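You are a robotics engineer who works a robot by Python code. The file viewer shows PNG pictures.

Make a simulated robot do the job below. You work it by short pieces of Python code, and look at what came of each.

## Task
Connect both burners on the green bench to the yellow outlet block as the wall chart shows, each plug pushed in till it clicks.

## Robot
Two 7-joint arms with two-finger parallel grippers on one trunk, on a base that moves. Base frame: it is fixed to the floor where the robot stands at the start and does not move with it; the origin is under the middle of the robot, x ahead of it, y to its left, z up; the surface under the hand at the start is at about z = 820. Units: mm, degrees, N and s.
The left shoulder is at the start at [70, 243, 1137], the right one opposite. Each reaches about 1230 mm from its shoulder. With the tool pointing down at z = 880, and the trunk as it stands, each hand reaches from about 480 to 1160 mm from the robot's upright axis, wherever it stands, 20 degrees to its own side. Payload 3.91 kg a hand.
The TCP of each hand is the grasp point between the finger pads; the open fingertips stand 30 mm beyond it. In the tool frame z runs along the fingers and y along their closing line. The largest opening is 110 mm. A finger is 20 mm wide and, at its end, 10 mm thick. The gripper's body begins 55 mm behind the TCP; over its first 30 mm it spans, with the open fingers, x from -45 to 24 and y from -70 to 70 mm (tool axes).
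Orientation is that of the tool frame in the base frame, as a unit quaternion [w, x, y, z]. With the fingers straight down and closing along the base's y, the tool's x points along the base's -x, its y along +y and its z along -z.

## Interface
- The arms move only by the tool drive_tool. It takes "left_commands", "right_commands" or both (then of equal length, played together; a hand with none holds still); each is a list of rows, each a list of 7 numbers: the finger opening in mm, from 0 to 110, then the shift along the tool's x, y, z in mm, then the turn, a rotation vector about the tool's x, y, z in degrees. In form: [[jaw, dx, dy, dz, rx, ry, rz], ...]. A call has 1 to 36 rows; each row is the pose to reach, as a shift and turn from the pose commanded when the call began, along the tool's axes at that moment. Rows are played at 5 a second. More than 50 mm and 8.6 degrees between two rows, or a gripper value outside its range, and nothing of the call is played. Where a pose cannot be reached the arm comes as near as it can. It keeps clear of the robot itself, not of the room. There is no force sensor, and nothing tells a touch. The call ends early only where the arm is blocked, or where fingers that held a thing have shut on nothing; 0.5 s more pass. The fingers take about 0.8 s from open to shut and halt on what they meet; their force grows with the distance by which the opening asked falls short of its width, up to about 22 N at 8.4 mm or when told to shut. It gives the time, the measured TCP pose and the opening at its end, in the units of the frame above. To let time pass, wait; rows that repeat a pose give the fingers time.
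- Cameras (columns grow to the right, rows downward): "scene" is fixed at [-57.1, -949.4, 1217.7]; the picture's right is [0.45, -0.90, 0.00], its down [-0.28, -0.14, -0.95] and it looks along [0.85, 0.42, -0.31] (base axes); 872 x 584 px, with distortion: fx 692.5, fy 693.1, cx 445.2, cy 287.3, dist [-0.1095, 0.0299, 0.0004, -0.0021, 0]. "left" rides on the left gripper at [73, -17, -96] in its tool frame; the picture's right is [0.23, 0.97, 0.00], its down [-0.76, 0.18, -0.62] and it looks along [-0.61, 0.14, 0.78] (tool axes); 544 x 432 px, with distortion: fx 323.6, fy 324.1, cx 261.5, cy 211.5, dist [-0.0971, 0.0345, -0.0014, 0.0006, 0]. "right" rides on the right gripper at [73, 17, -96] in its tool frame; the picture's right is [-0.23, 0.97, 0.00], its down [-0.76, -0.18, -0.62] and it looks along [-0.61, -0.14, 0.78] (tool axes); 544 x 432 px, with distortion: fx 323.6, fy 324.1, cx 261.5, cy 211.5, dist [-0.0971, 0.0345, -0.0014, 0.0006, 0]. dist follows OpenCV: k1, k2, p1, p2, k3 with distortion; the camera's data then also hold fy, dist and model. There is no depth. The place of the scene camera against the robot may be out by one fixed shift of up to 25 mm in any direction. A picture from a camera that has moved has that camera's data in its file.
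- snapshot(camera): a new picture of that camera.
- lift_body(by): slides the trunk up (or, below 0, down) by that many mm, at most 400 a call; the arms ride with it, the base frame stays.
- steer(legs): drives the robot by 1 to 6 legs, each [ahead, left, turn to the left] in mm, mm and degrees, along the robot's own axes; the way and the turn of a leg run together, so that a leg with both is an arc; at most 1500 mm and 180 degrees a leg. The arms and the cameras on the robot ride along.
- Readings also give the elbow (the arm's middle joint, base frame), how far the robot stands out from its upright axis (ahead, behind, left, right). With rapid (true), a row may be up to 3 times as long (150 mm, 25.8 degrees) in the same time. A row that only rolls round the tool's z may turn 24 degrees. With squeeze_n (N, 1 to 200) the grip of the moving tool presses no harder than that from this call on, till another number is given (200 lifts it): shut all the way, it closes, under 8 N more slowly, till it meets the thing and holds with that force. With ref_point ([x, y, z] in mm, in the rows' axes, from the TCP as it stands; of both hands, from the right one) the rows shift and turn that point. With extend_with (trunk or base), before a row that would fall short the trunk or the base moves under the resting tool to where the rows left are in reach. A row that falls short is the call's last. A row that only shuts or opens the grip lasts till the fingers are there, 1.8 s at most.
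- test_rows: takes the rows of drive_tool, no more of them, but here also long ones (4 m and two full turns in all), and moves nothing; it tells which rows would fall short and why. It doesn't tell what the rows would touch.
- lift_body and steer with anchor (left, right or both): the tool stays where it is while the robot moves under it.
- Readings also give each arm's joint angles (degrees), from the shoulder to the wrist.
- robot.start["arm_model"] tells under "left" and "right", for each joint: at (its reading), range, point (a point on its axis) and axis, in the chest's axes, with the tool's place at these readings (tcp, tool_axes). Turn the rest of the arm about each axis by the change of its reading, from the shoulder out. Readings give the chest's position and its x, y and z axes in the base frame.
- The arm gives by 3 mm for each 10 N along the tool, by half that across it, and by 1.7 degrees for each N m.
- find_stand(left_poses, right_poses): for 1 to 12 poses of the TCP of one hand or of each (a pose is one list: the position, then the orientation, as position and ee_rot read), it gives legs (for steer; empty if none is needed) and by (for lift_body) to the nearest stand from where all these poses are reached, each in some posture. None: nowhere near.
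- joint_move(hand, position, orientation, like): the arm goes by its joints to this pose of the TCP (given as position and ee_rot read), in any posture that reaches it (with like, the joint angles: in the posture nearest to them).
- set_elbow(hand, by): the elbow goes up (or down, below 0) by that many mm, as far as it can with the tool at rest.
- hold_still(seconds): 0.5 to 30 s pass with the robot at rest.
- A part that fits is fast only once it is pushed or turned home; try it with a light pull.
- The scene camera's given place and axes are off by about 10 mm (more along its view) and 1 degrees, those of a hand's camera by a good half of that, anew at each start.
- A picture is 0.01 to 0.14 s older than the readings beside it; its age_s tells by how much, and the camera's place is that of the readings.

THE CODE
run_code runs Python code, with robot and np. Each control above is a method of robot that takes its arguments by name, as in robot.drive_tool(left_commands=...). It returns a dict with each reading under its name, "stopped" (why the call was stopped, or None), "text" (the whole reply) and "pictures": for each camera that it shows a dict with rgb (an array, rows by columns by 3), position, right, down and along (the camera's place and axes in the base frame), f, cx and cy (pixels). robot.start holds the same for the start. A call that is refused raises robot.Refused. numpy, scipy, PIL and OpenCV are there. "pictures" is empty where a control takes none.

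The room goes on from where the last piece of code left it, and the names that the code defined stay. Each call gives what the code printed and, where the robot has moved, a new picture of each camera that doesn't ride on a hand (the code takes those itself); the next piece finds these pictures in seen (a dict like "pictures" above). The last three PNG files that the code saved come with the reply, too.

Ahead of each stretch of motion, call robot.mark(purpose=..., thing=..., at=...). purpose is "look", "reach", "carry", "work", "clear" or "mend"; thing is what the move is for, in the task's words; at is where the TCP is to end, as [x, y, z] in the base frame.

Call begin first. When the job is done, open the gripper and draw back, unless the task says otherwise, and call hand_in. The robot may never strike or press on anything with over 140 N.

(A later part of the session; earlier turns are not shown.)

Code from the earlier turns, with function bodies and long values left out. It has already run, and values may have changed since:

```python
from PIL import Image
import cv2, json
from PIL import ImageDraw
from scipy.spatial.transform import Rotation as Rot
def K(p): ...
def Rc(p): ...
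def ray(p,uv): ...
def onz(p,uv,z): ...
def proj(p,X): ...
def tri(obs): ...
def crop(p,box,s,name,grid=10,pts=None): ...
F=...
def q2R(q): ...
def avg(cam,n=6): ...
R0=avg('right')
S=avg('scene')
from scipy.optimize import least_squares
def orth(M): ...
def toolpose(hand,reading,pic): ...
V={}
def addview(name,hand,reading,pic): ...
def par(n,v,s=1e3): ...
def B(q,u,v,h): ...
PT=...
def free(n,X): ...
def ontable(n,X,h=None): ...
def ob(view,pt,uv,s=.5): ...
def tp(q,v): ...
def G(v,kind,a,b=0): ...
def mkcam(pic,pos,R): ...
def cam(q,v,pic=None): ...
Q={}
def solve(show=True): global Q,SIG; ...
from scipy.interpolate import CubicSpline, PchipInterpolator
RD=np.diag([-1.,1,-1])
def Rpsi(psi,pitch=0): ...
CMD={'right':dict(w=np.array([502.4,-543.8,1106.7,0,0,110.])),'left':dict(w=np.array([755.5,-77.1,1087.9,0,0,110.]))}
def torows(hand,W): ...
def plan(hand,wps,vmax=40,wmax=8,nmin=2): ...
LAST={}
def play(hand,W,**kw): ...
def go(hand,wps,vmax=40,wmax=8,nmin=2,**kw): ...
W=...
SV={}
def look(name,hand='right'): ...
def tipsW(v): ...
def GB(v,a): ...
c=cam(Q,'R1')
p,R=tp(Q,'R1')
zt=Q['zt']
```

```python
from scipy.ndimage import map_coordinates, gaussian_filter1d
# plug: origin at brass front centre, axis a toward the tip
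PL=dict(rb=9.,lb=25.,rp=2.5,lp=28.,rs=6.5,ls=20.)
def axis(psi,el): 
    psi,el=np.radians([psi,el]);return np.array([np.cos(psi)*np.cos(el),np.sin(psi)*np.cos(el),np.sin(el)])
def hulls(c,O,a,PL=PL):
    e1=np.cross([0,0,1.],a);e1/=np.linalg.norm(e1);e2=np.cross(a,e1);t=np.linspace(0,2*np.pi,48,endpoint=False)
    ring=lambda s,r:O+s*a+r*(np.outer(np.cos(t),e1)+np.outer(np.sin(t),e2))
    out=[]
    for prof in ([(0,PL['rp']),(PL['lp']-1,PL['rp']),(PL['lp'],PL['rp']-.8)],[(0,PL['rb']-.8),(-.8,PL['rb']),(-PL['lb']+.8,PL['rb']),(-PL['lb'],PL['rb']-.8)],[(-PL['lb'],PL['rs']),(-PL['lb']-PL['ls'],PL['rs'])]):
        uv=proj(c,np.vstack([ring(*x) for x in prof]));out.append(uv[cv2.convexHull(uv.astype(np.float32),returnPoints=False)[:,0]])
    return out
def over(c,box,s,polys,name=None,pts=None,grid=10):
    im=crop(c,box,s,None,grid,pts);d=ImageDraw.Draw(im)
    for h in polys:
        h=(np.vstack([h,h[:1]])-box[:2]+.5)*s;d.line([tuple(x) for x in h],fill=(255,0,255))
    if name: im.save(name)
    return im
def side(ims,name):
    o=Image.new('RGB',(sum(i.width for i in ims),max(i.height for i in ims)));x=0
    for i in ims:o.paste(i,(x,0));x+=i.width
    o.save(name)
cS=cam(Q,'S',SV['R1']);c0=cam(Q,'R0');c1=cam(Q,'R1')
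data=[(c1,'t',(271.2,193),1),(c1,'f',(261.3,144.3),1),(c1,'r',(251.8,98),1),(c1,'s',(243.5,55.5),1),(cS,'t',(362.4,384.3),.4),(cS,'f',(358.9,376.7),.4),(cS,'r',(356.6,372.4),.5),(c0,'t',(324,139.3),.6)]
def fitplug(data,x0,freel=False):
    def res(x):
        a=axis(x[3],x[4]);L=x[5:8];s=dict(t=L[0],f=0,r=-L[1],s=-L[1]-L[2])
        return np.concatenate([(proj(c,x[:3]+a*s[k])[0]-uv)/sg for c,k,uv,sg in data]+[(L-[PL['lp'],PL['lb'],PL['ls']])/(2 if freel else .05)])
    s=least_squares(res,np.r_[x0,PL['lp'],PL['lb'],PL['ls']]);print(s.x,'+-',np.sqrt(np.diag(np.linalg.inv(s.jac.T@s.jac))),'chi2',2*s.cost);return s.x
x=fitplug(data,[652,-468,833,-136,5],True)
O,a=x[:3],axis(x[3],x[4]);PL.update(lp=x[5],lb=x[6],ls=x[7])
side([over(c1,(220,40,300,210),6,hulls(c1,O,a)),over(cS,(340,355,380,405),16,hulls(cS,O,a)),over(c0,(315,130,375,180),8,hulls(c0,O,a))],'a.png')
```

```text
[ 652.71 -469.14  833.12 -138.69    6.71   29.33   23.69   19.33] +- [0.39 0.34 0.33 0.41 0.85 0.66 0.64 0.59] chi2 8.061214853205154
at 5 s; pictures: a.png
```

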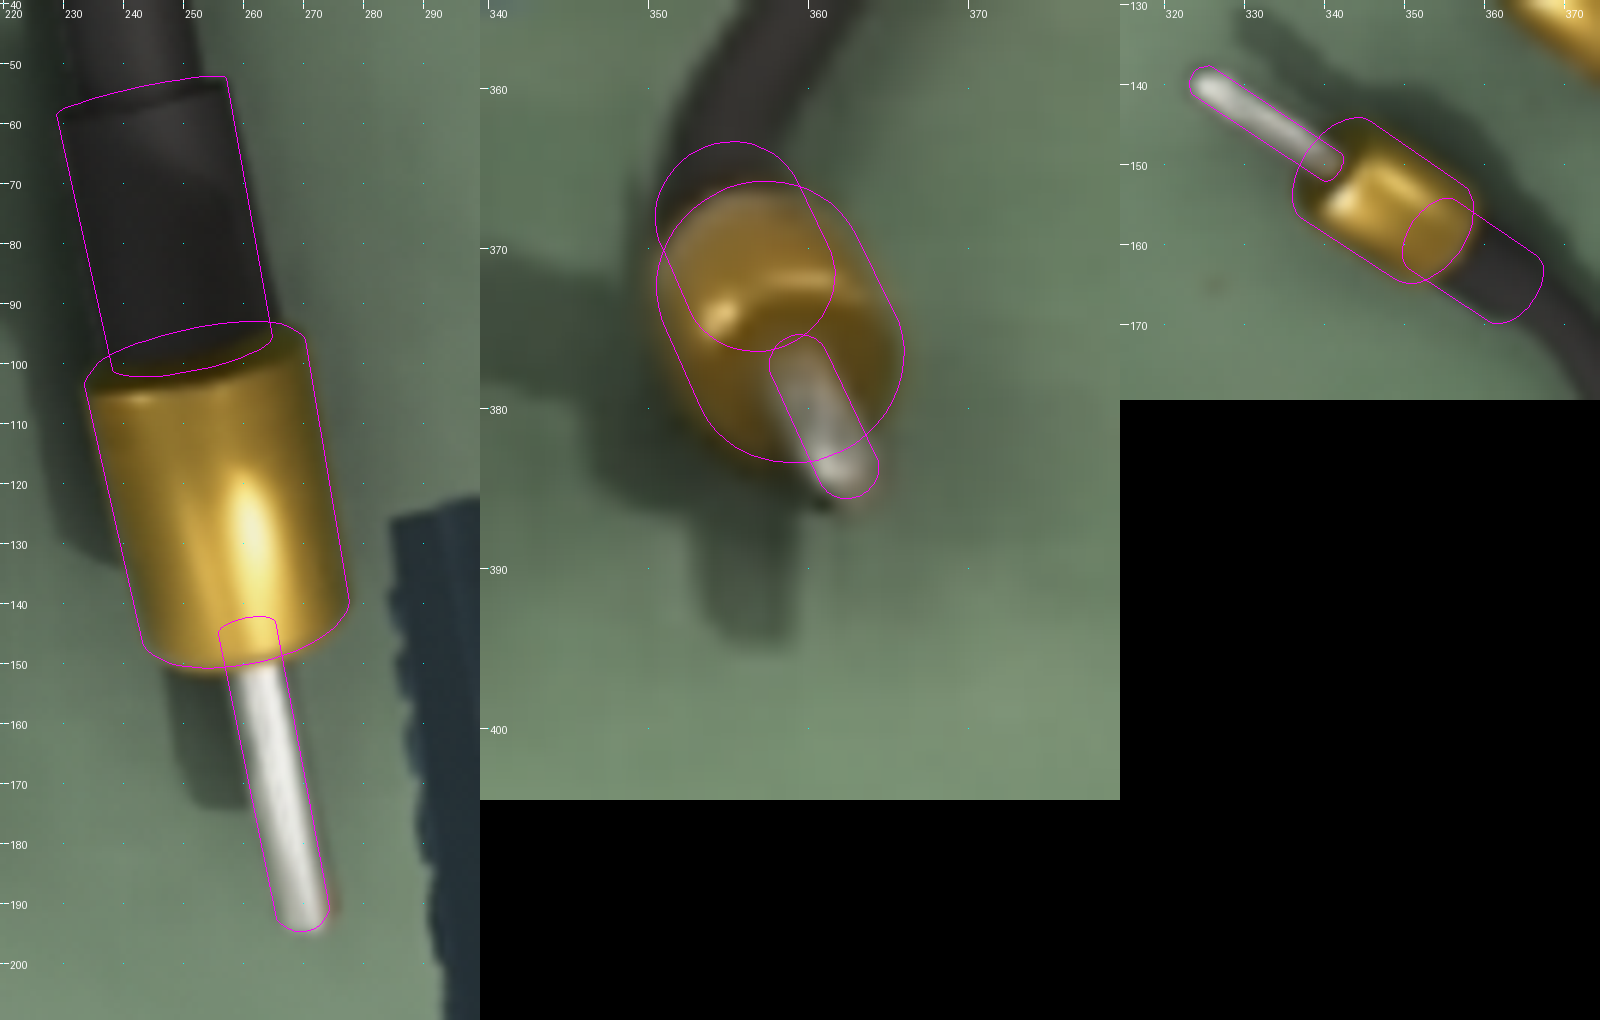

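```python
PL.update(lp=29.7,lb=24,ls=19.5,rp=2.4)
off=tp(Q,'R1')[0]-CMD['right']['w'][:3];print(off)
psi,pit=-138.3,-7
T=O-14*a-22.5*Rpsi(psi,pit)[:,2];print(T)
W=plan('right',[list(T-off+[0,0,16])+[psi,pit,33],list(T-off)+[psi,pit,33]],vmax=14)
print(W);t=robot.test_rows(right_commands=torows('right',W))['text'];print(t)
if 'every row' in t:
    robot.mark(purpose='reach',thing='plug of the black hose',at=list(map(float,T)))
    w=W[-1].copy();w[5]=0
    play('right',np.vstack([W,W[-1],w]))
    look('R2')
    c2=cam(Q,'R2');cS=cam(Q,'S',SV['R2'])
    side([over(c2,(150,0,380,320),3,hulls(c2,O,a),grid=20),over(cS,(310,330,400,410),12,hulls(cS,O,a))],'a.png')
```

```text
[-2.36  0.39  2.34]
[ 665.2  -458.14  853.82]
[[ 664.01 -458.12  891.19 -136.51   -1.55   33.  ]
 [ 665.79 -458.32  883.5  -137.41   -4.28   33.  ]
 [ 667.42 -458.51  871.78 -138.23   -6.78   33.  ]
 [ 667.56 -458.53  861.63 -138.3    -7.     33.  ]
 [ 667.56 -458.53  854.86 -138.3    -7.     33.  ]
 [ 667.56 -458.53  851.48 -138.3    -7.     33.  ]]
every row is in reach
n 8 stopped None pos [665.9, -458.7, 853.4] err [-1.66 -0.17  1.92] rot err [0.19 0.07 0.1 ] gap 17.7 J [-41.6, 139.7, 7.5, 112.5, 116.0, -46.3, 171.6] elbow [374.7, -588.3, 1423.0]
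R2 tcp [ 665.54 -458.42  853.38] dis [-0.72  0.56 -0.04] [ 0.03  0.01 -0.04]
at 8 s; pictures: scene, a.png
```

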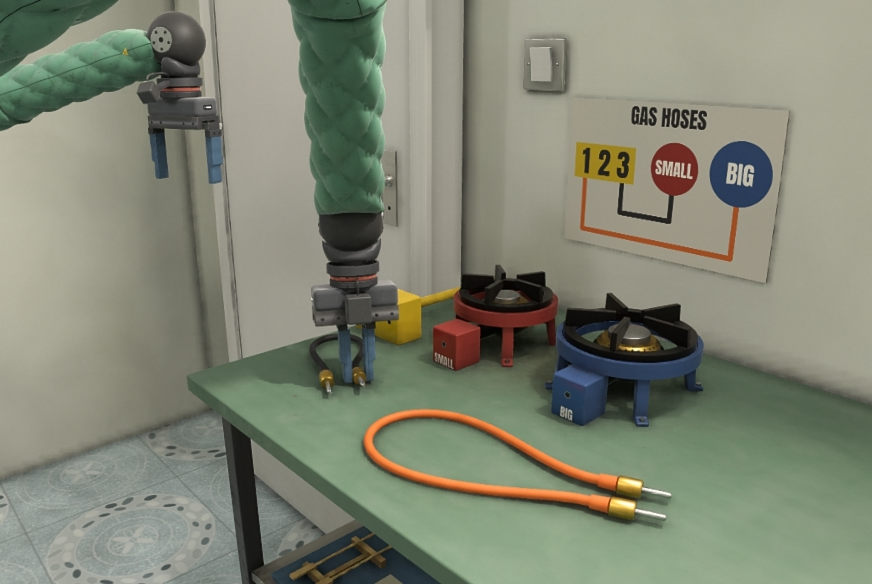

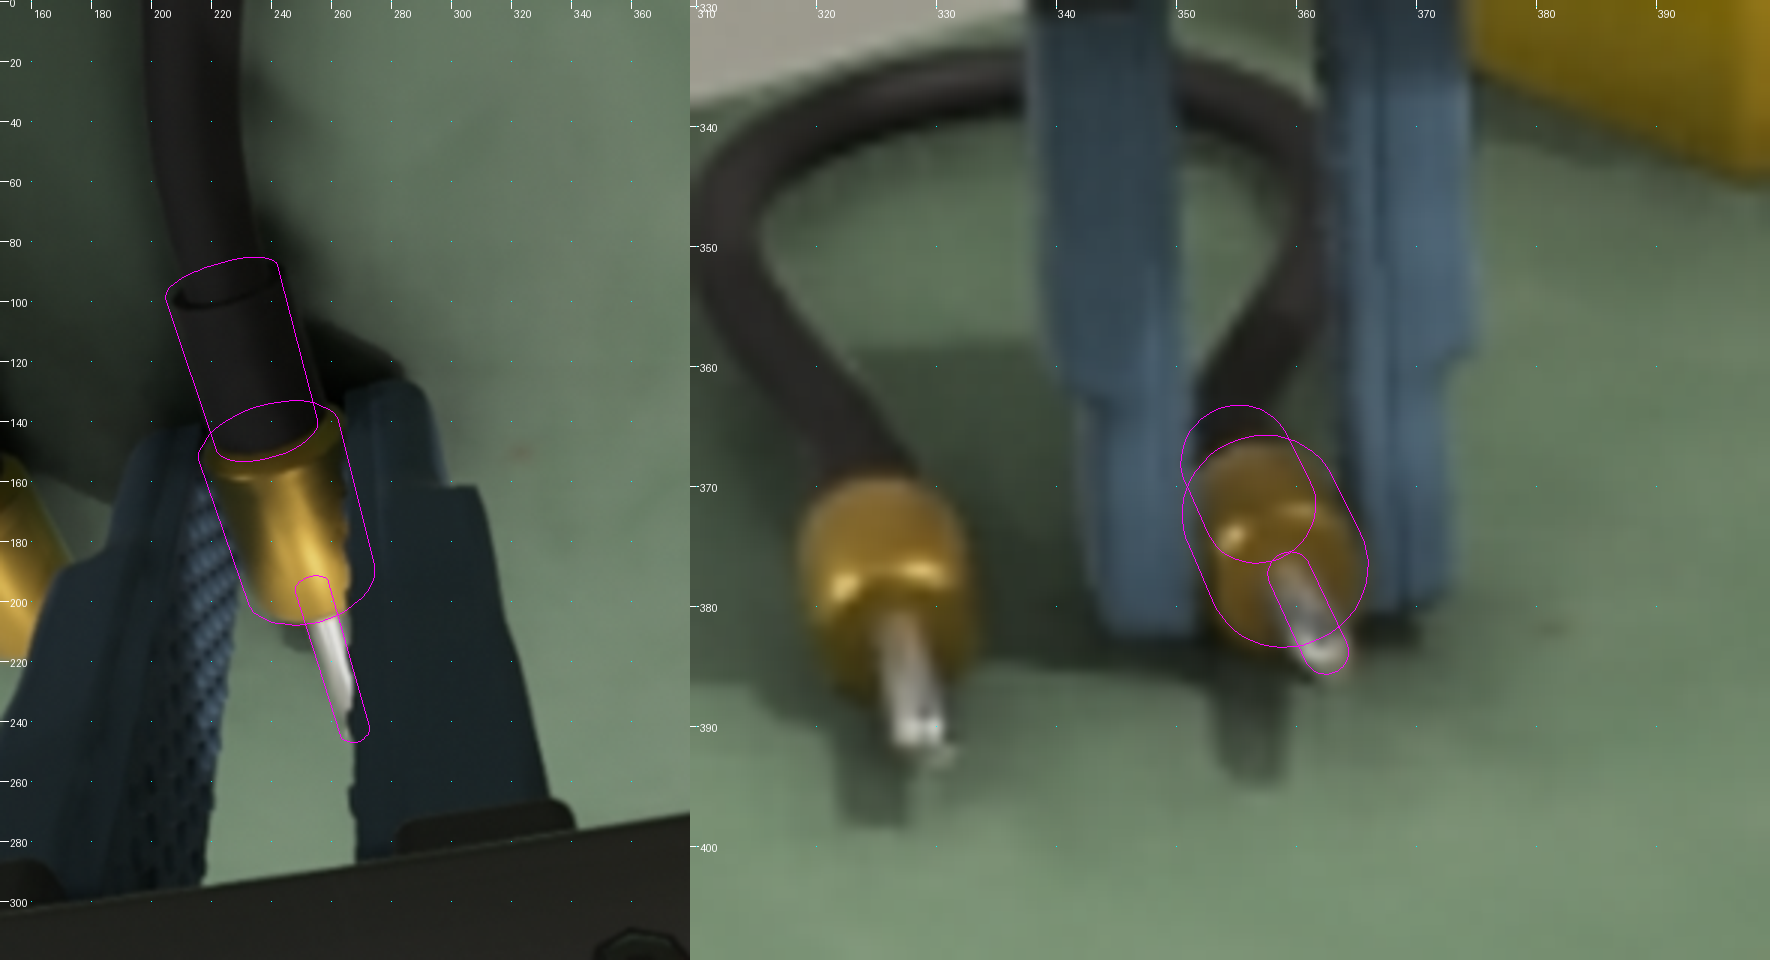

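```python
p,R=tp(Q,'R2');Ot=R.T@(O-p);at=R.T@a;print('plug in tool',Ot,at)
def UV(u,v,z,th=None):
    t=np.radians(Q['th'] if th is None else th);return np.array([u*np.cos(t)-v*np.sin(t),u*np.sin(t)+v*np.cos(t),z])
def toUV(X):
    t=np.radians(Q['th']);return np.array([X[0]*np.cos(t)+X[1]*np.sin(t),-X[0]*np.sin(t)+X[1]*np.cos(t),X[2]])
print(toUV(p))
off=np.array([-2.1,.2,2.])
fl=lambda X:[round(float(x),1) for x in X]
robot.mark(purpose='carry',thing='plug of the black hose to outlet 3',at=fl(UV(855,-116,876.4)))
go('right',[list(UV(786,-194,872)-off)+[-115,-4,0],list(UV(802,-178,880)-off)+[-60,0,0],list(UV(834,-153,879)-off)+[-20.4,0,0]],wmax=7)
look('R3')
c=cam(Q,'R3');cS=cam(Q,'S',SV['R3']);p,R=tp(Q,'R3')
over(c,(0,0,544,330),3,hulls(c,p+R@Ot,R@at),'a.png',grid=20,pts=proj(c,[PT[n](Q) for n in('o1','o2','o3','small','ybot','ybotL','sbL','sbR')]))
over(cS,(280,280,480,410),8,hulls(cS,p+R@Ot,R@at),'b.png')
```

```text
plug in tool [-14.15  -0.48  22.12] [-1.   -0.01  0.  ]
[ 783.73 -197.14  853.38]
n 20 stopped None pos [729.4, -432.8, 879.2] err [-0.76  2.02  2.2 ] rot err [0.15 0.21 0.23] gap 17.8 J [-49.0, 128.5, 26.7, 107.2, 107.6, -56.6, 57.0] elbow [355.7, -656.2, 1339.4]
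R3 tcp [ 728.5  -433.45  878.64] dis [-1.81 -1.31 -1.11] [ 0.   -0.02  0.06]
at 12 s; pictures: scene, a.png, b.png
```

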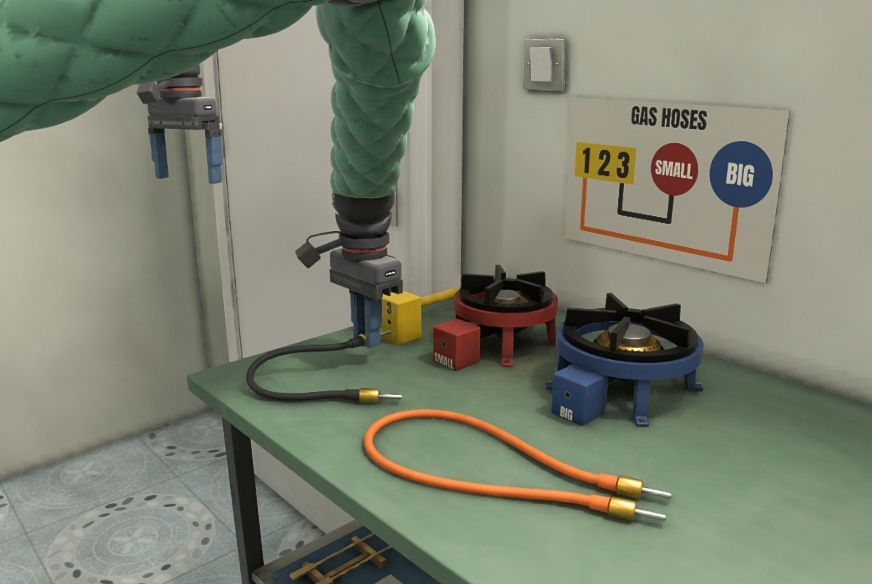

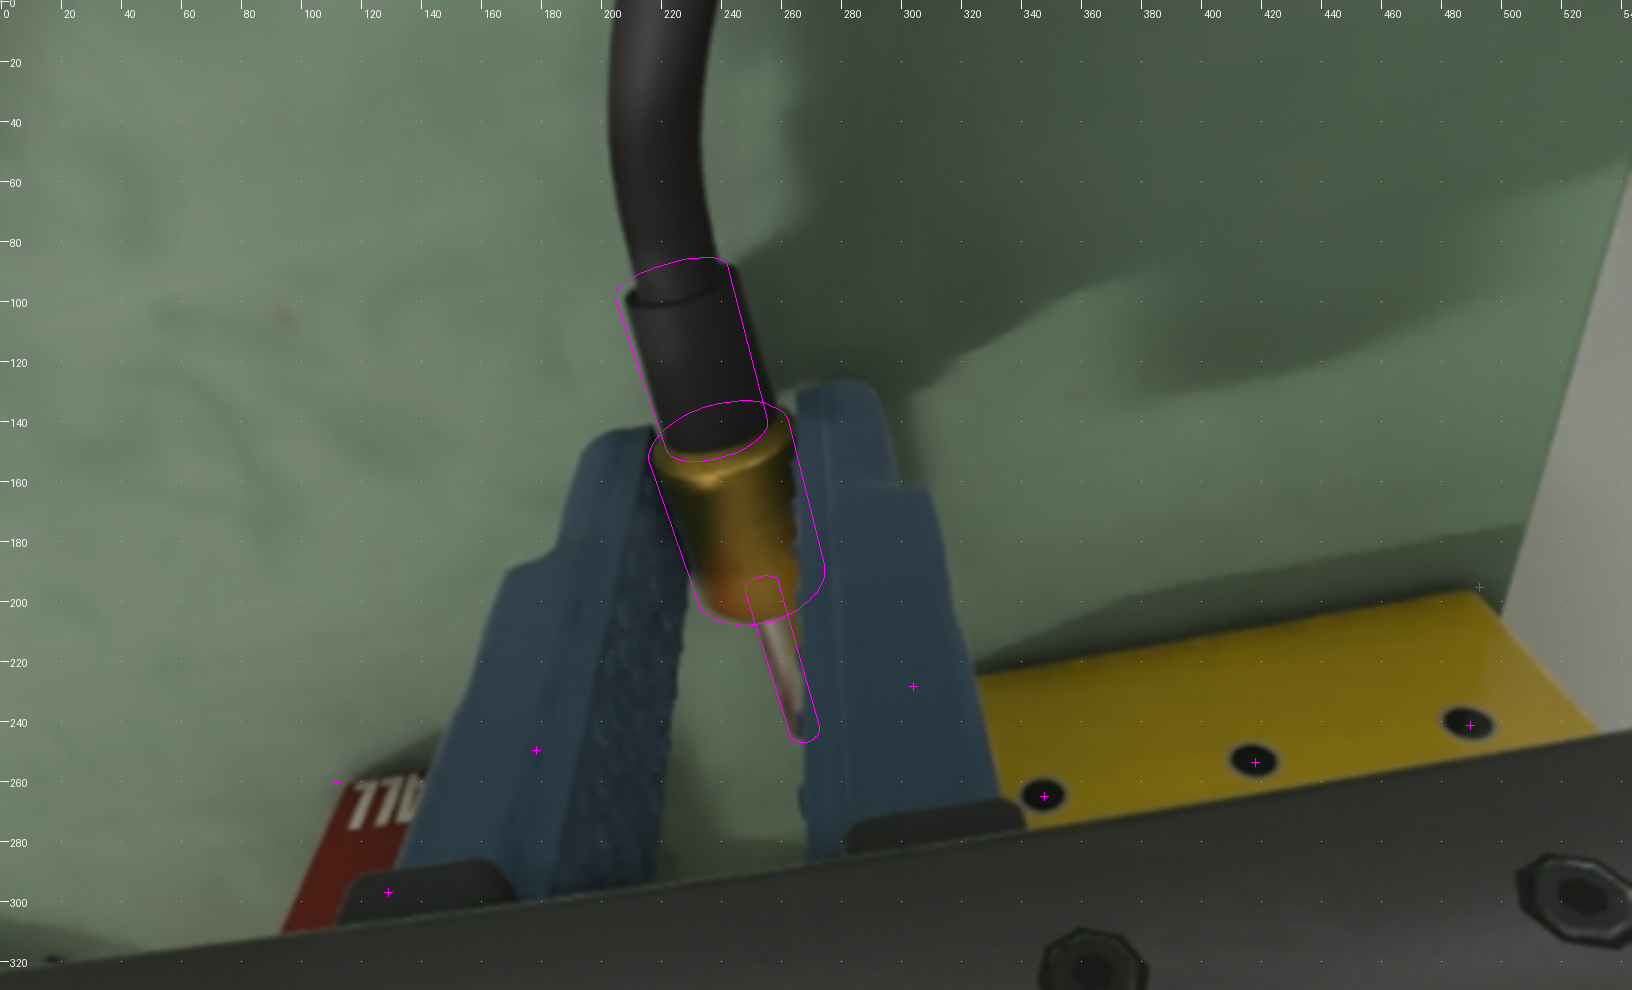

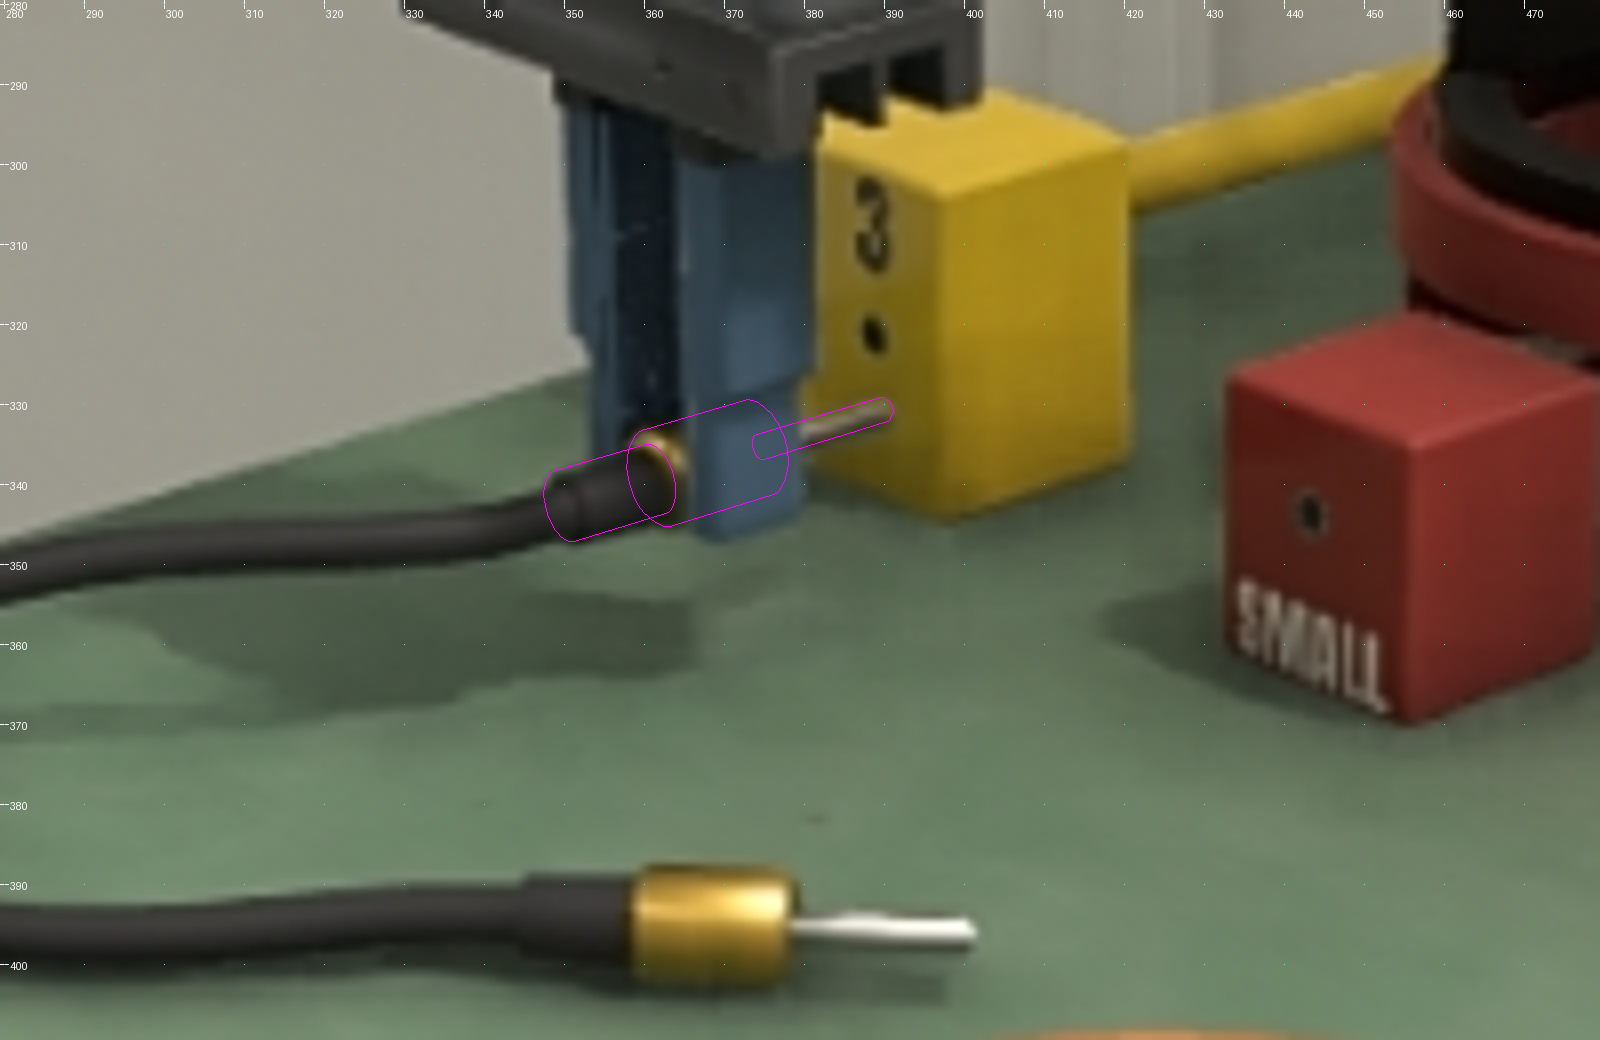

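```python
def blob(p,uv,r):
    g=p['rgb'].astype(float).sum(2);x0,y0=int(round(uv[0]))-r,int(round(uv[1]))-r
    s=cv2.resize(g[y0:y0+2*r+1,x0:x0+2*r+1],None,fx=8,fy=8,interpolation=cv2.INTER_CUBIC);m=s.shape[0]//2
    lo=s[m-4:m+4,m-4:m+4].mean();hi=np.percentile(s,70)
    n,lab=cv2.connectedComponents((s<(lo+hi)/2).astype(np.uint8));yy,xx=np.nonzero(lab==lab[m,m])
    return np.array([x0+(xx.mean()+.5)/8-.5,y0+(yy.mean()+.5)/8-.5]),(np.ptp(xx)/8,np.ptp(yy)/8)
for n in('o1','o2','o3'):
    uv,sz=blob(V['R3']['pic'],proj(c,PT[n](Q))[0],10);print(n,uv,sz,blob(S,F[n][0],4),blob(R0,F[n][1],4));ob('R3',n,uv,.3)
ob('R3','spot',(95,105),1.2);ob('R3','ybotL',(491,195.5),1.5);ob('R3','sbR',(114.5,260),2)
solve(False)
print({k:np.round(Q[k],2) for k in('th','zt','hs','uy','us','ub','v2','pitch','vs','vb','rightp','rightr','R3dp')})
Ot=np.array([-14.15,0,22.1]);at=np.array([-1.,0,0])
c=cam(Q,'R3');cS=cam(Q,'S',SV['R3']);p,R=tp(Q,'R3')
def bright(c,g=1.6):
    c=dict(c);c['rgb']=(255*(c['rgb']/255.)**(1/g)).astype(np.uint8);return c
side([over(bright(c),(195,75,285,255),6,hulls(c,p+R@Ot,R@at)),over(bright(cS),(340,310,400,355),18,hulls(cS,p+R@Ot,R@at),pts=proj(cS,[PT['o3'](Q)]))],'a.png')
side([crop(bright(c),(330,245,370,280),16,None,pts=proj(c,[PT['o3'](Q)])),crop(bright(cS),(370,312,400,342),24,None,pts=proj(cS,[PT['o3'](Q),p+R@(Ot+29.7*at),p+R@(Ot+15*at)]))],'b.png')
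```

```text
o1 [488.69 240.58] (np.float64(16.125), np.float64(10.25)) (array([360.76, 309.99]), (np.float64(2.5), np.float64(4.375))) (array([425.81, 245.41]), (np.float64(4.375), np.float64(3.125)))
o2 [417.46 253.02] (np.float64(14.875), np.float64(10.125)) (array([374.43, 315.6 ]), (np.float64(2.75), np.float64(4.5))) (array([404.  , 243.69]), (np.float64(4.375), np.float64(3.25)))
o3 [347.22 264.58] (np.float64(14.0), np.float64(10.375)) (array([388.77, 321.51]), (np.float64(2.75), np.float64(4.25))) (array([381.66, 241.81]), (np.float64(3.75), np.float64(2.75)))
chi2 73.57276900873013 n 180
{'th': np.float64(-20.31), 'zt': np.float64(820.02), 'hs': np.float64(33.34), 'uy': np.float64(903.96), 'us': np.float64(903.84), 'ub': np.float64(903.49), 'v2': np.float64(-82.18), 'pitch': np.float64(36.0), 'vs': np.float64(-241.9), 'vb': np.float64(-460.98), 'rightp': array([-10.51,   3.42,   9.9 ]), 'rightr': array([-0.05, -0.6 , -0.03]), 'R3dp': array([-0.49, -0.07,  0.47])}
at 12 s; pictures: a.png, b.png
```

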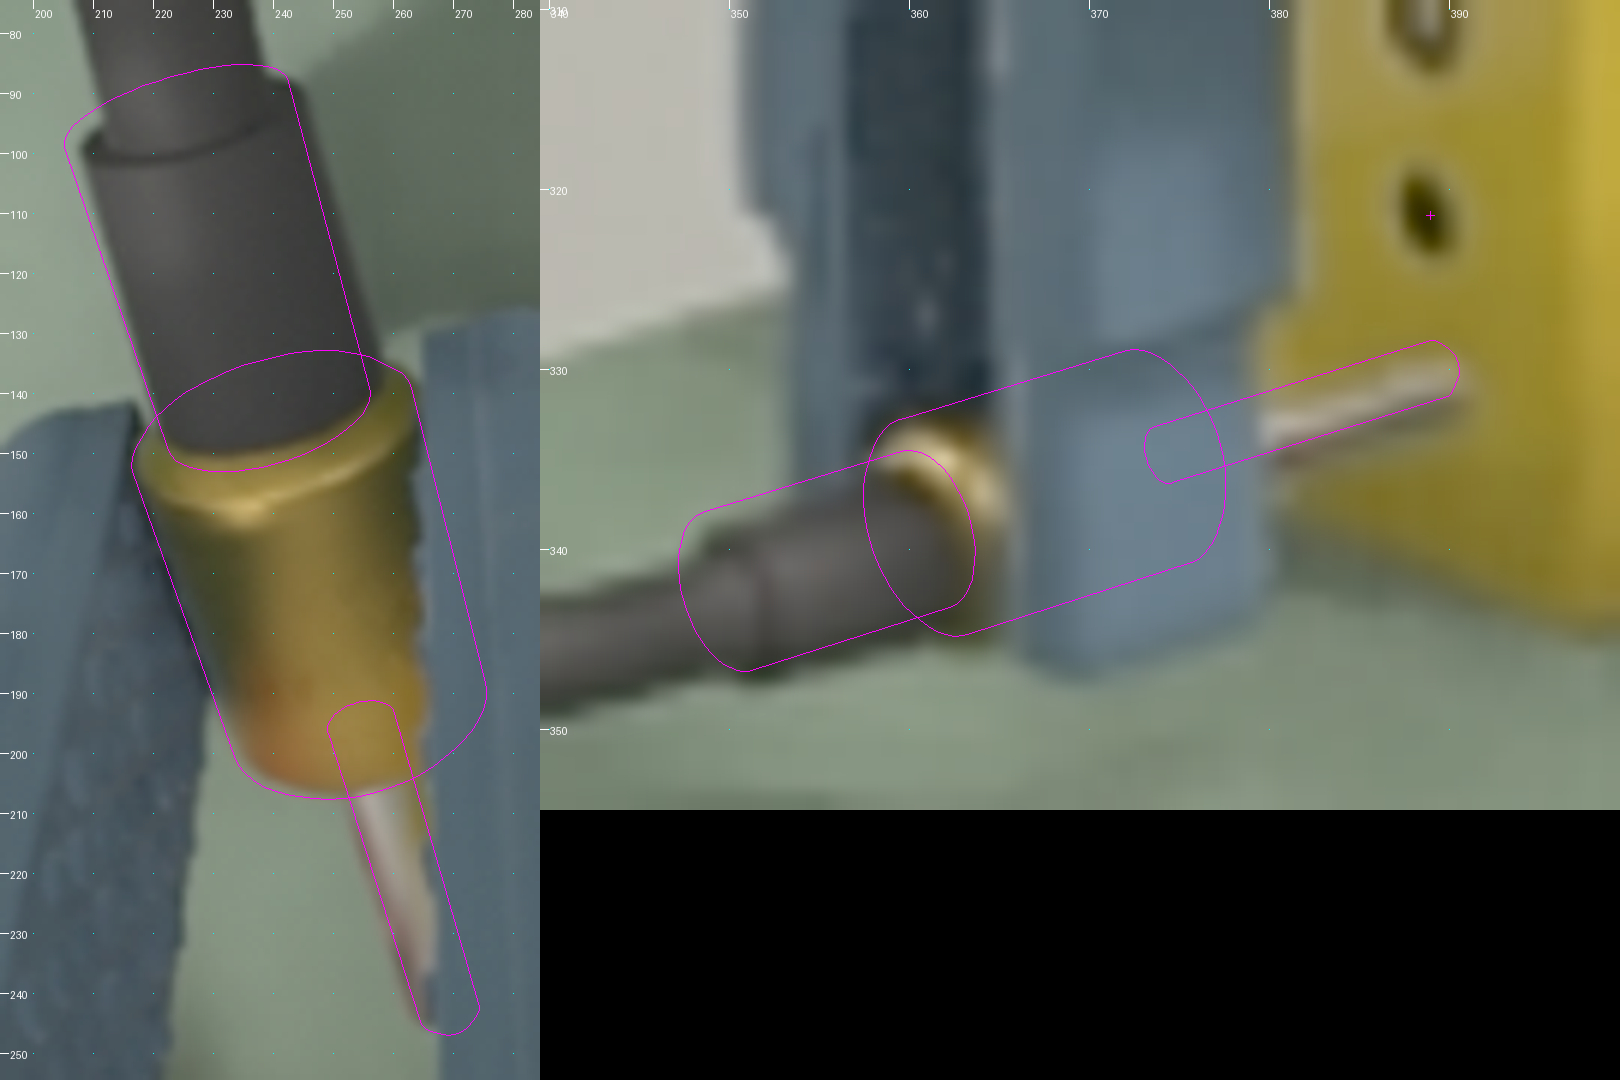

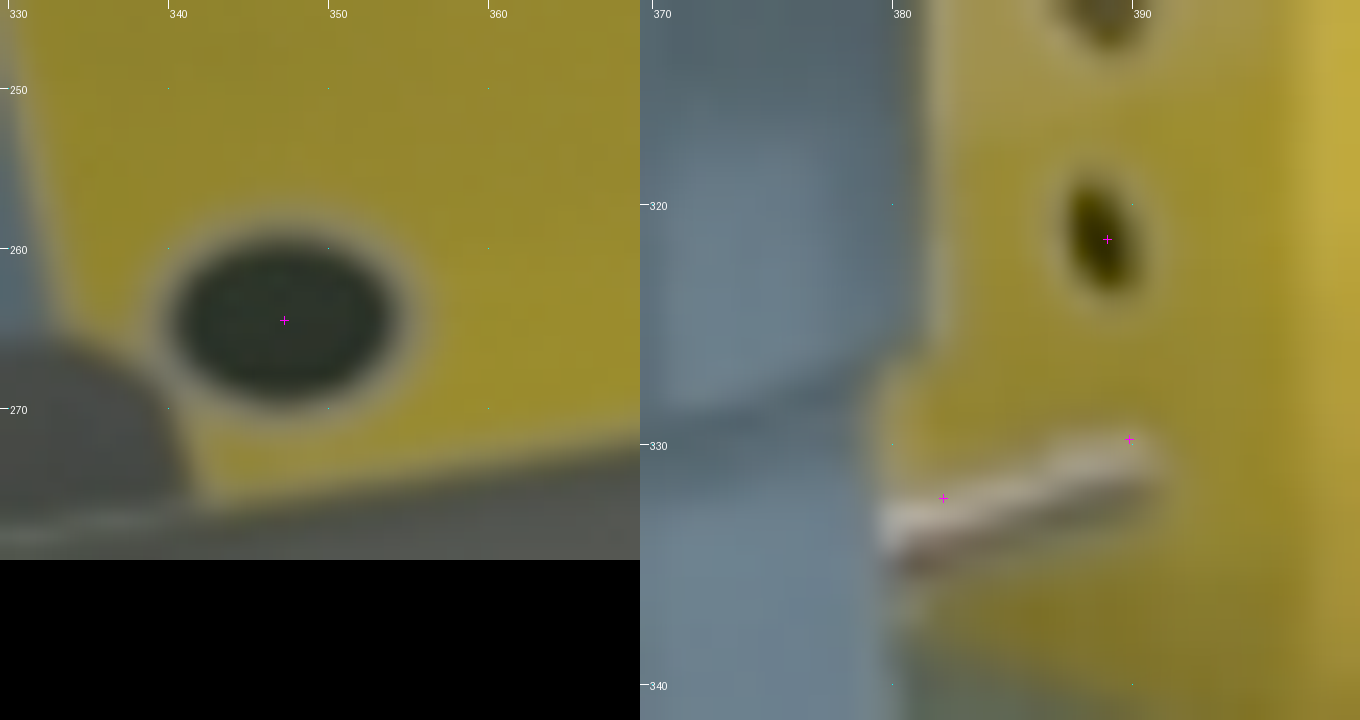

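```python
Ow=p+R@Ot;aw=R@at
for cc in (c,cS): print(proj(cc,[Ow+aw*s for s in (29.7,0,-24,-43.5)]))
data=[(c,'t',(268.6,244.5),1.5),(c,'f',(254.4,195.7),1),(c,'r',(240.3,142.5),1),(c,'s',(226.3,93),1),(cS,'t',(390.2,330.9),.3),(cS,'f',(374.6,335.5),.4),(cS,'s',(350.6,343),.4)]
x=fitplug(data,np.r_[Ow,-20.2,0]);O,a=x[:3],axis(x[3],x[4])
print('in tool',R.T@(O-p),R.T@a,'tip',toUV(O+29.7*a),'hole',toUV(PT['o3'](Q)))
side([over(bright(c),(195,75,285,255),6,hulls(c,O,a)),over(bright(cS),(340,280,400,355),14,hulls(cS,O,a),pts=proj(cS,tipsW('R3')+[PT[G('R3','scr',i)](Q) for i in(-2,-1,1)]))],'a.png')
```

```text
[[269.81 244.53]
 [254.68 194.86]
 [239.15 143.8 ]
 [223.7   92.92]]
[[389.89 329.83]
 [374.11 334.78]
 [360.92 338.91]
 [349.9  342.36]]
[ 741.8  -438.73  855.56  -20.94   -0.18   29.7    24.     19.5 ] +- [0.26 0.22 0.32 0.44 0.53 0.05 0.05 0.05] chi2 6.803701621987593
in tool [-14.84  -0.17  23.49] [-1.   -0.01 -0.  ] tip [ 877.66 -154.28  855.46] hole [ 903.96 -118.18  853.36]
at 12 s; pictures: a.png
```

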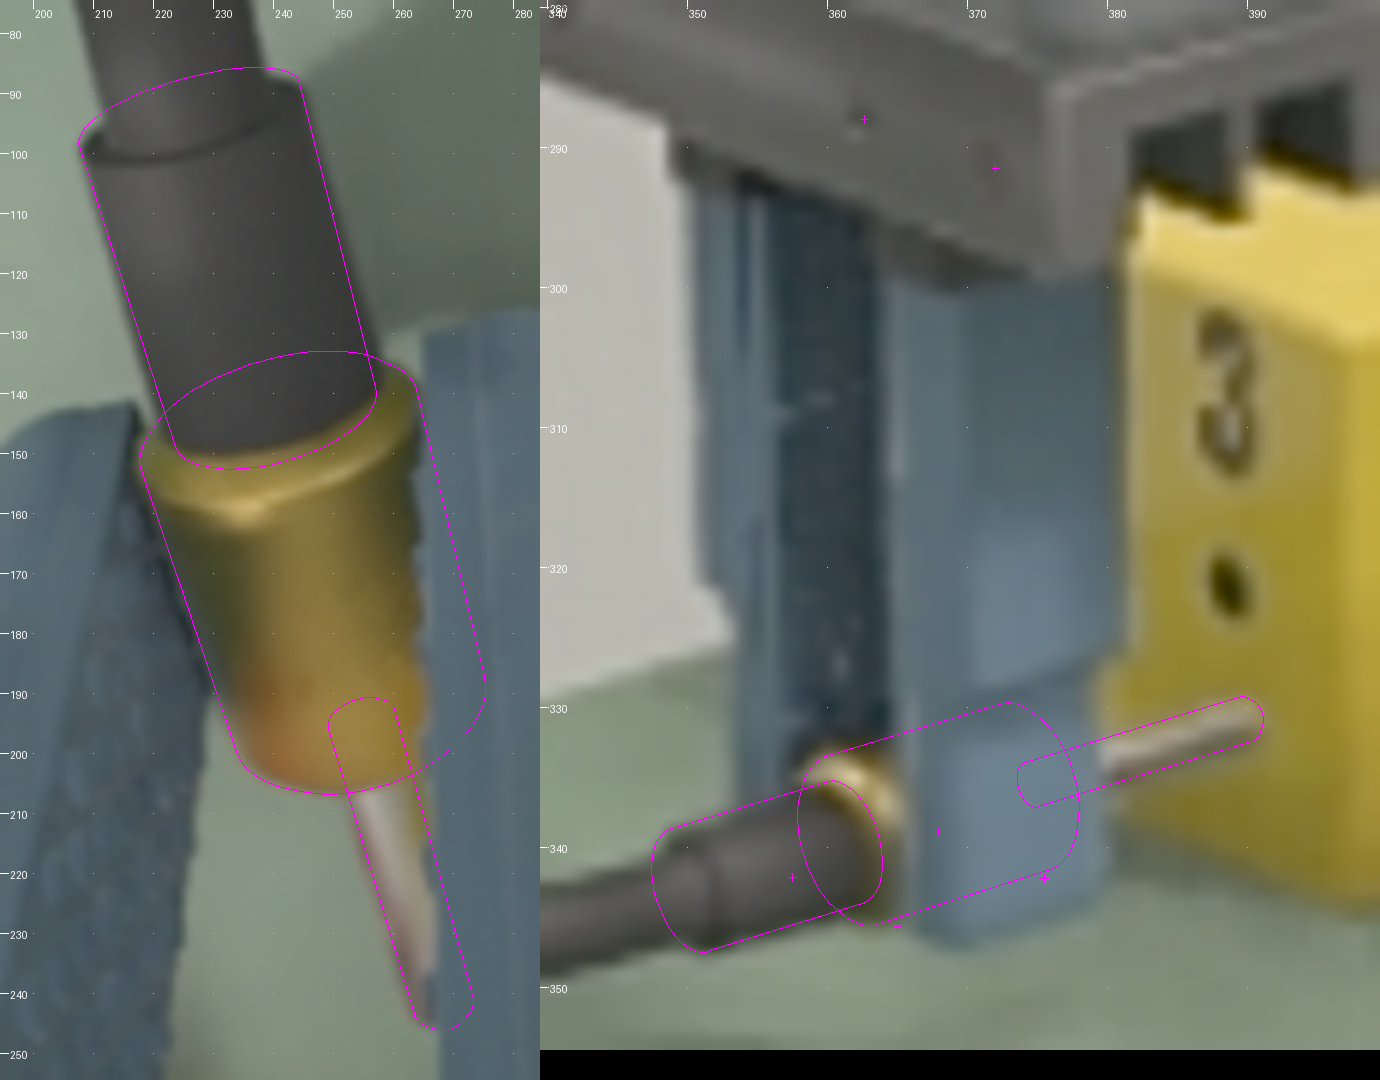

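```python
Ot=R.T@(O-p);at=R.T@a
def rel(du,dv,dz,dpsi=0,dpit=0,jaw=None,hand='right'):
    w=CMD[hand]['w'].copy();w[:3]+=UV(du,dv,dz);w[3]+=dpsi;w[4]+=dpit
    if jaw is not None:w[5]=jaw
    return w
go('right',[rel(9,27,-1.5,.2),rel(21.3,35.9,-2.1,.3)],vmax=14)
def seat(name,hole,pts=()):
    look(name);c=cam(Q,name);cS=cam(Q,'S',SV[name]);p,R=tp(Q,name);H=PT[hole](Q)
    print('tip',toUV(p+R@(Ot+29.7*at)),'hole',toUV(H))
    over(bright(c,1.3),(0,60,544,330),3,hulls(c,p+R@Ot,R@at),'a.png',grid=20,pts=proj(c,[PT[n](Q) for n in list(pts)+[hole]]))
    u,v=proj(cS,H)[0].round().astype(int)
    crop(bright(cS,1.3),(u-50,v-20,u+16,v+25),20,'b.png',pts=proj(cS,[H,p+R@(Ot+29.7*at)]))
    return c,cS,p,R
c,cS,p,R=seat('R4','o3',['o1','o2','ybot','ybotL','small','spot'])
```

```text
n 6 stopped None pos [760.8, -407.6, 876.3] err [-1.8   0.95  1.4 ] rot err [ 0.02  0.11 -0.29] gap 17.8 J [-52.4, 132.5, 29.4, 103.7, 109.9, -56.0, 57.1] elbow [389.1, -627.5, 1342.4]
R4 tcp [ 760.03 -407.9   876.13] dis [-1.55 -0.59 -0.34] [0.01 0.08 0.12]
tip [ 898.83 -119.32  852.56] hole [ 903.96 -118.18  853.36]
at 14 s; pictures: scene, a.png, b.png
```

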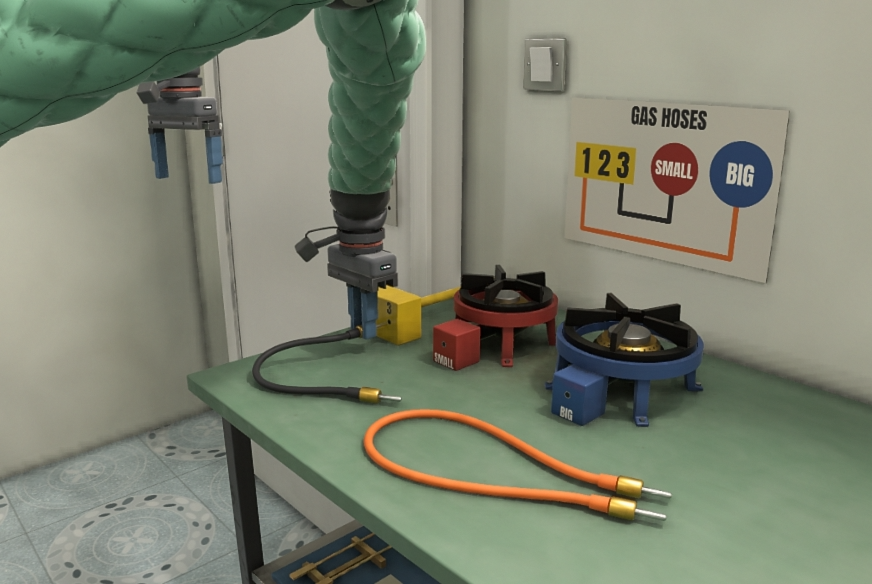

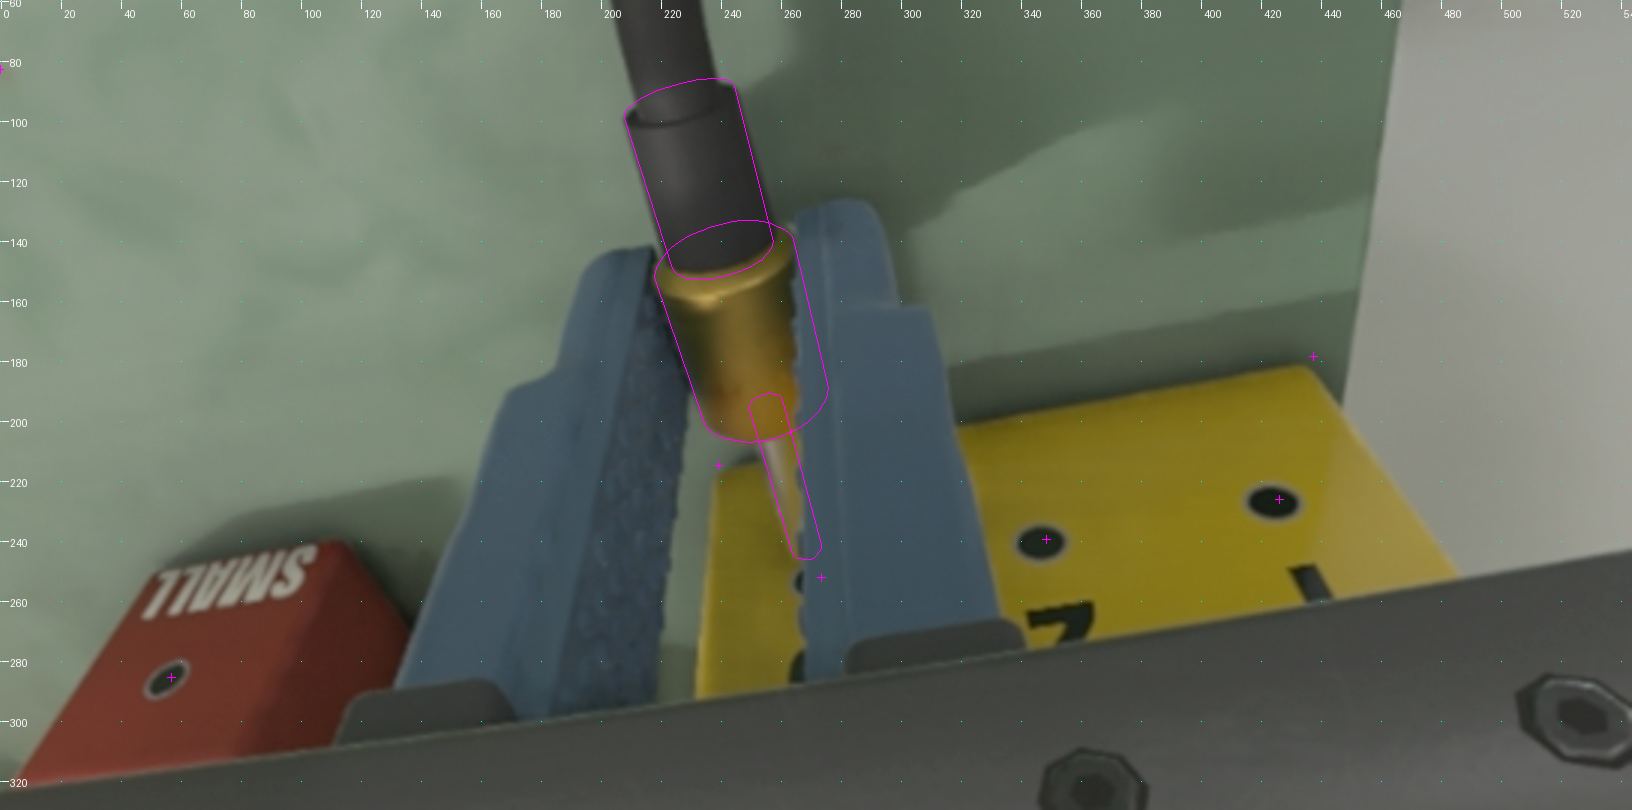

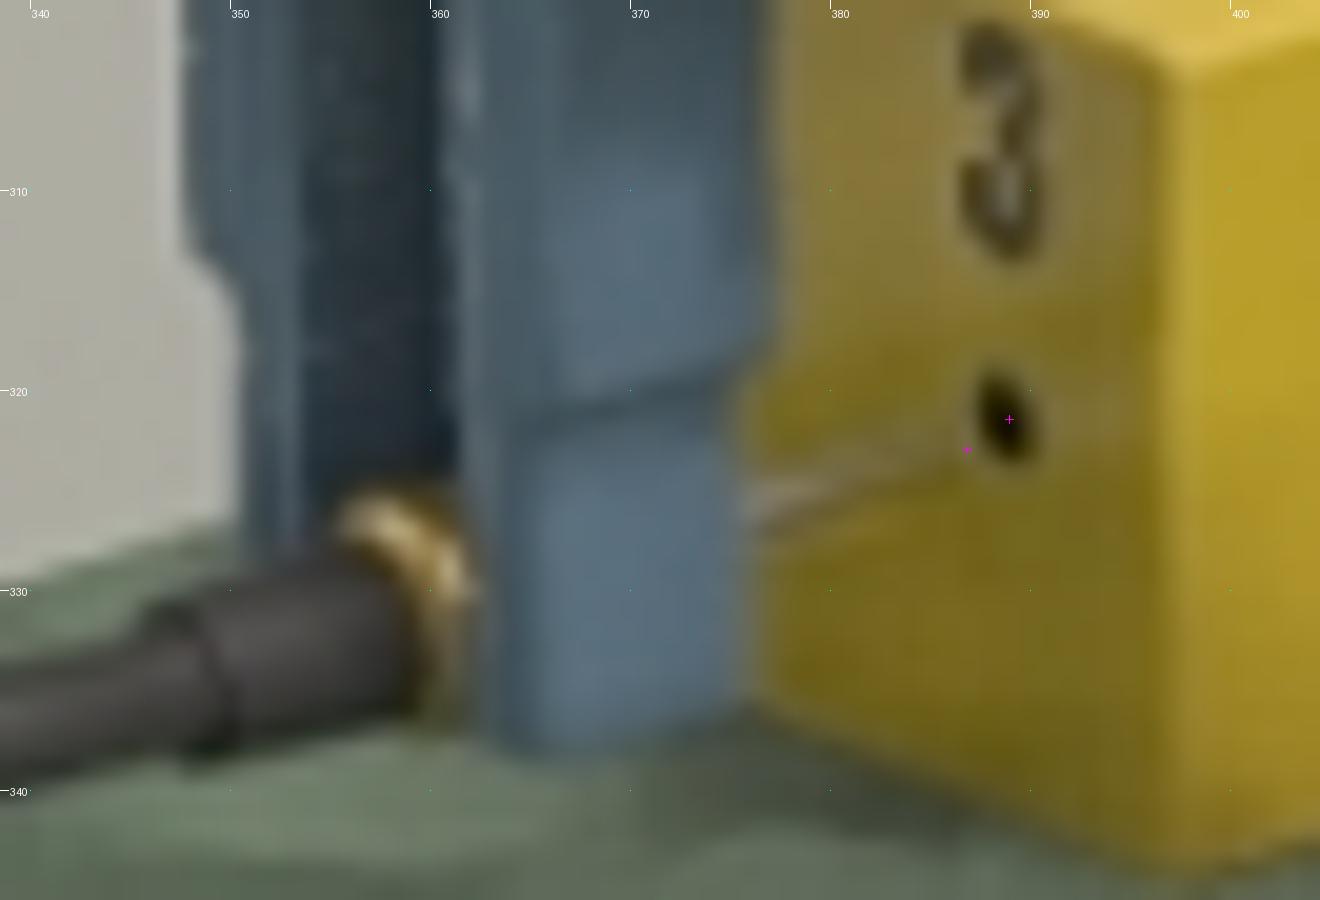

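```python
for n in('o1','o2','small'):
    uv,sz=blob(V['R4']['pic'],proj(c,PT[n](Q))[0]+[-2,1],11);print(n,uv,sz)
    if n!='small': ob('R4',n,uv,.3)
ob('R4','small',(54.8,285.8),.5);ob('R4','ybotL',(436,180),1.5);ob('R4','sbL',(114.5,238.5),1.5);ob('R4','sbR',(50,249.7),1.5)
def shift(A,Bp,box,guess,rng=3,k=10):
    f=lambda im,b:cv2.resize(im['rgb'][b[1]:b[3],b[0]:b[2]].astype(np.float32),None,fx=k,fy=k,interpolation=cv2.INTER_CUBIC)
    gx,gy=np.round(guess).astype(int)
    m=cv2.matchTemplate(f(Bp,(box[0]+gx-rng,box[1]+gy-rng,box[2]+gx+rng,box[3]+gy+rng)),f(A,box),cv2.TM_CCOEFF_NORMED)
    _,mx,_,loc=cv2.minMaxLoc(m);return np.array([gx-rng+loc[0]/k,gy-rng+loc[1]/k]),round(mx,3)
p3,R3=tp(Q,'R3')
for box,xt in(((352,332,374,349),[10,-9,24]),((374,284,398,291),[0,-55,-63])):
    g=proj(cS,p+R@xt)[0]-proj(cS,p3+R3@xt)[0];print(g,shift(SV['R3'],SV['R4'],box,g))
par('Xg3',[10,-9,24],1)
for v in('R3','R4'): PT['g'+v]=lambda q,v=v:tp(q,v)[0]+tp(q,v)[1]@q['Xg3']
u3=proj(cS,p3+R3@[10,-9,24])[0];ob('S','gR3',u3,.15);ob('S','gR4',u3+shift(SV['R3'],SV['R4'],(352,332,374,349),[-3,-8])[0],.15)
solve(False)
print({k:np.round(Q[k],2) for k in('th','zt','hs','uy','us','ub','v2','pitch','vs','vb','rightp','rightr','R3dp','R4dp')})
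p,R=tp(Q,'R4');print('tip',toUV(p+R@(Ot+29.7*at)),'hole',toUV(PT['o3'](Q)),toUV(R@at))
```

```text
o1 [423.92 227.13] (np.float64(16.25), np.float64(10.125))
o2 [346.51 240.5 ] (np.float64(15.25), np.float64(10.625))
small [ 55.17 286.03] (np.float64(10.375), np.float64(9.0))
[-2.91 -8.43] (array([-3.1, -8.1]), 0.912)
[-4.27 -6.84] (array([-4.7, -6.7]), 0.976)
chi2 80.5807709840576 n 196
{'th': np.float64(-20.32), 'zt': np.float64(820.2), 'hs': np.float64(33.39), 'uy': np.float64(903.9), 'us': np.float64(903.81), 'ub': np.float64(903.54), 'v2': np.float64(-82.43), 'pitch': np.float64(35.91), 'vs': np.float64(-241.9), 'vb': np.float64(-460.97), 'rightp': array([-10.56,   3.48,   9.86]), 'rightr': array([-0.02, -0.59, -0.01]), 'R3dp': array([-0.6 , -0.33,  0.65]), 'R4dp': array([ 0.12,  0.5 , -0.31])}
tip [ 898.8  -118.58  852.25] hole [ 903.9  -118.34  853.59] [ 1.   -0.01 -0.  ]
at 14 s; pictures: none, as the robot has not moved
```

```python
robot.mark(purpose='work',thing='push plug of the black hose into outlet 3',at=fl(p+UV(35,.2,1.2)))
play('right',np.array([rel(d,.2,1.2) for d in(1.5,3.5,6,9,12)]))
c,cS,p,R=seat('R5','o3',['o1','o2','ybot','ybotL','small','spot'])
print(shift(V['R4']['pic'],V['R5']['pic'],(222,130,258,170),[0,0],8,5))
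```

```text
n 5 stopped None pos [771.9, -410.6, 877.9] err [-2.02  1.93  1.8 ] rot err [ 0.    0.   -0.29] gap 17.6 J [-53.1, 132.9, 29.9, 102.0, 110.6, -56.3, 55.9] elbow [394.9, -627.6, 1342.2]
R5 tcp [ 771.9  -411.11  877.36] dis [ 0.   -1.02 -1.08] [ 0.13 -0.01  0.12]
tip [ 911.17 -117.97  853.89] hole [ 903.9  -118.34  853.59]
(array([-0.2,  0. ]), 0.999)
at 15 s; pictures: scene, a.png, b.png
```

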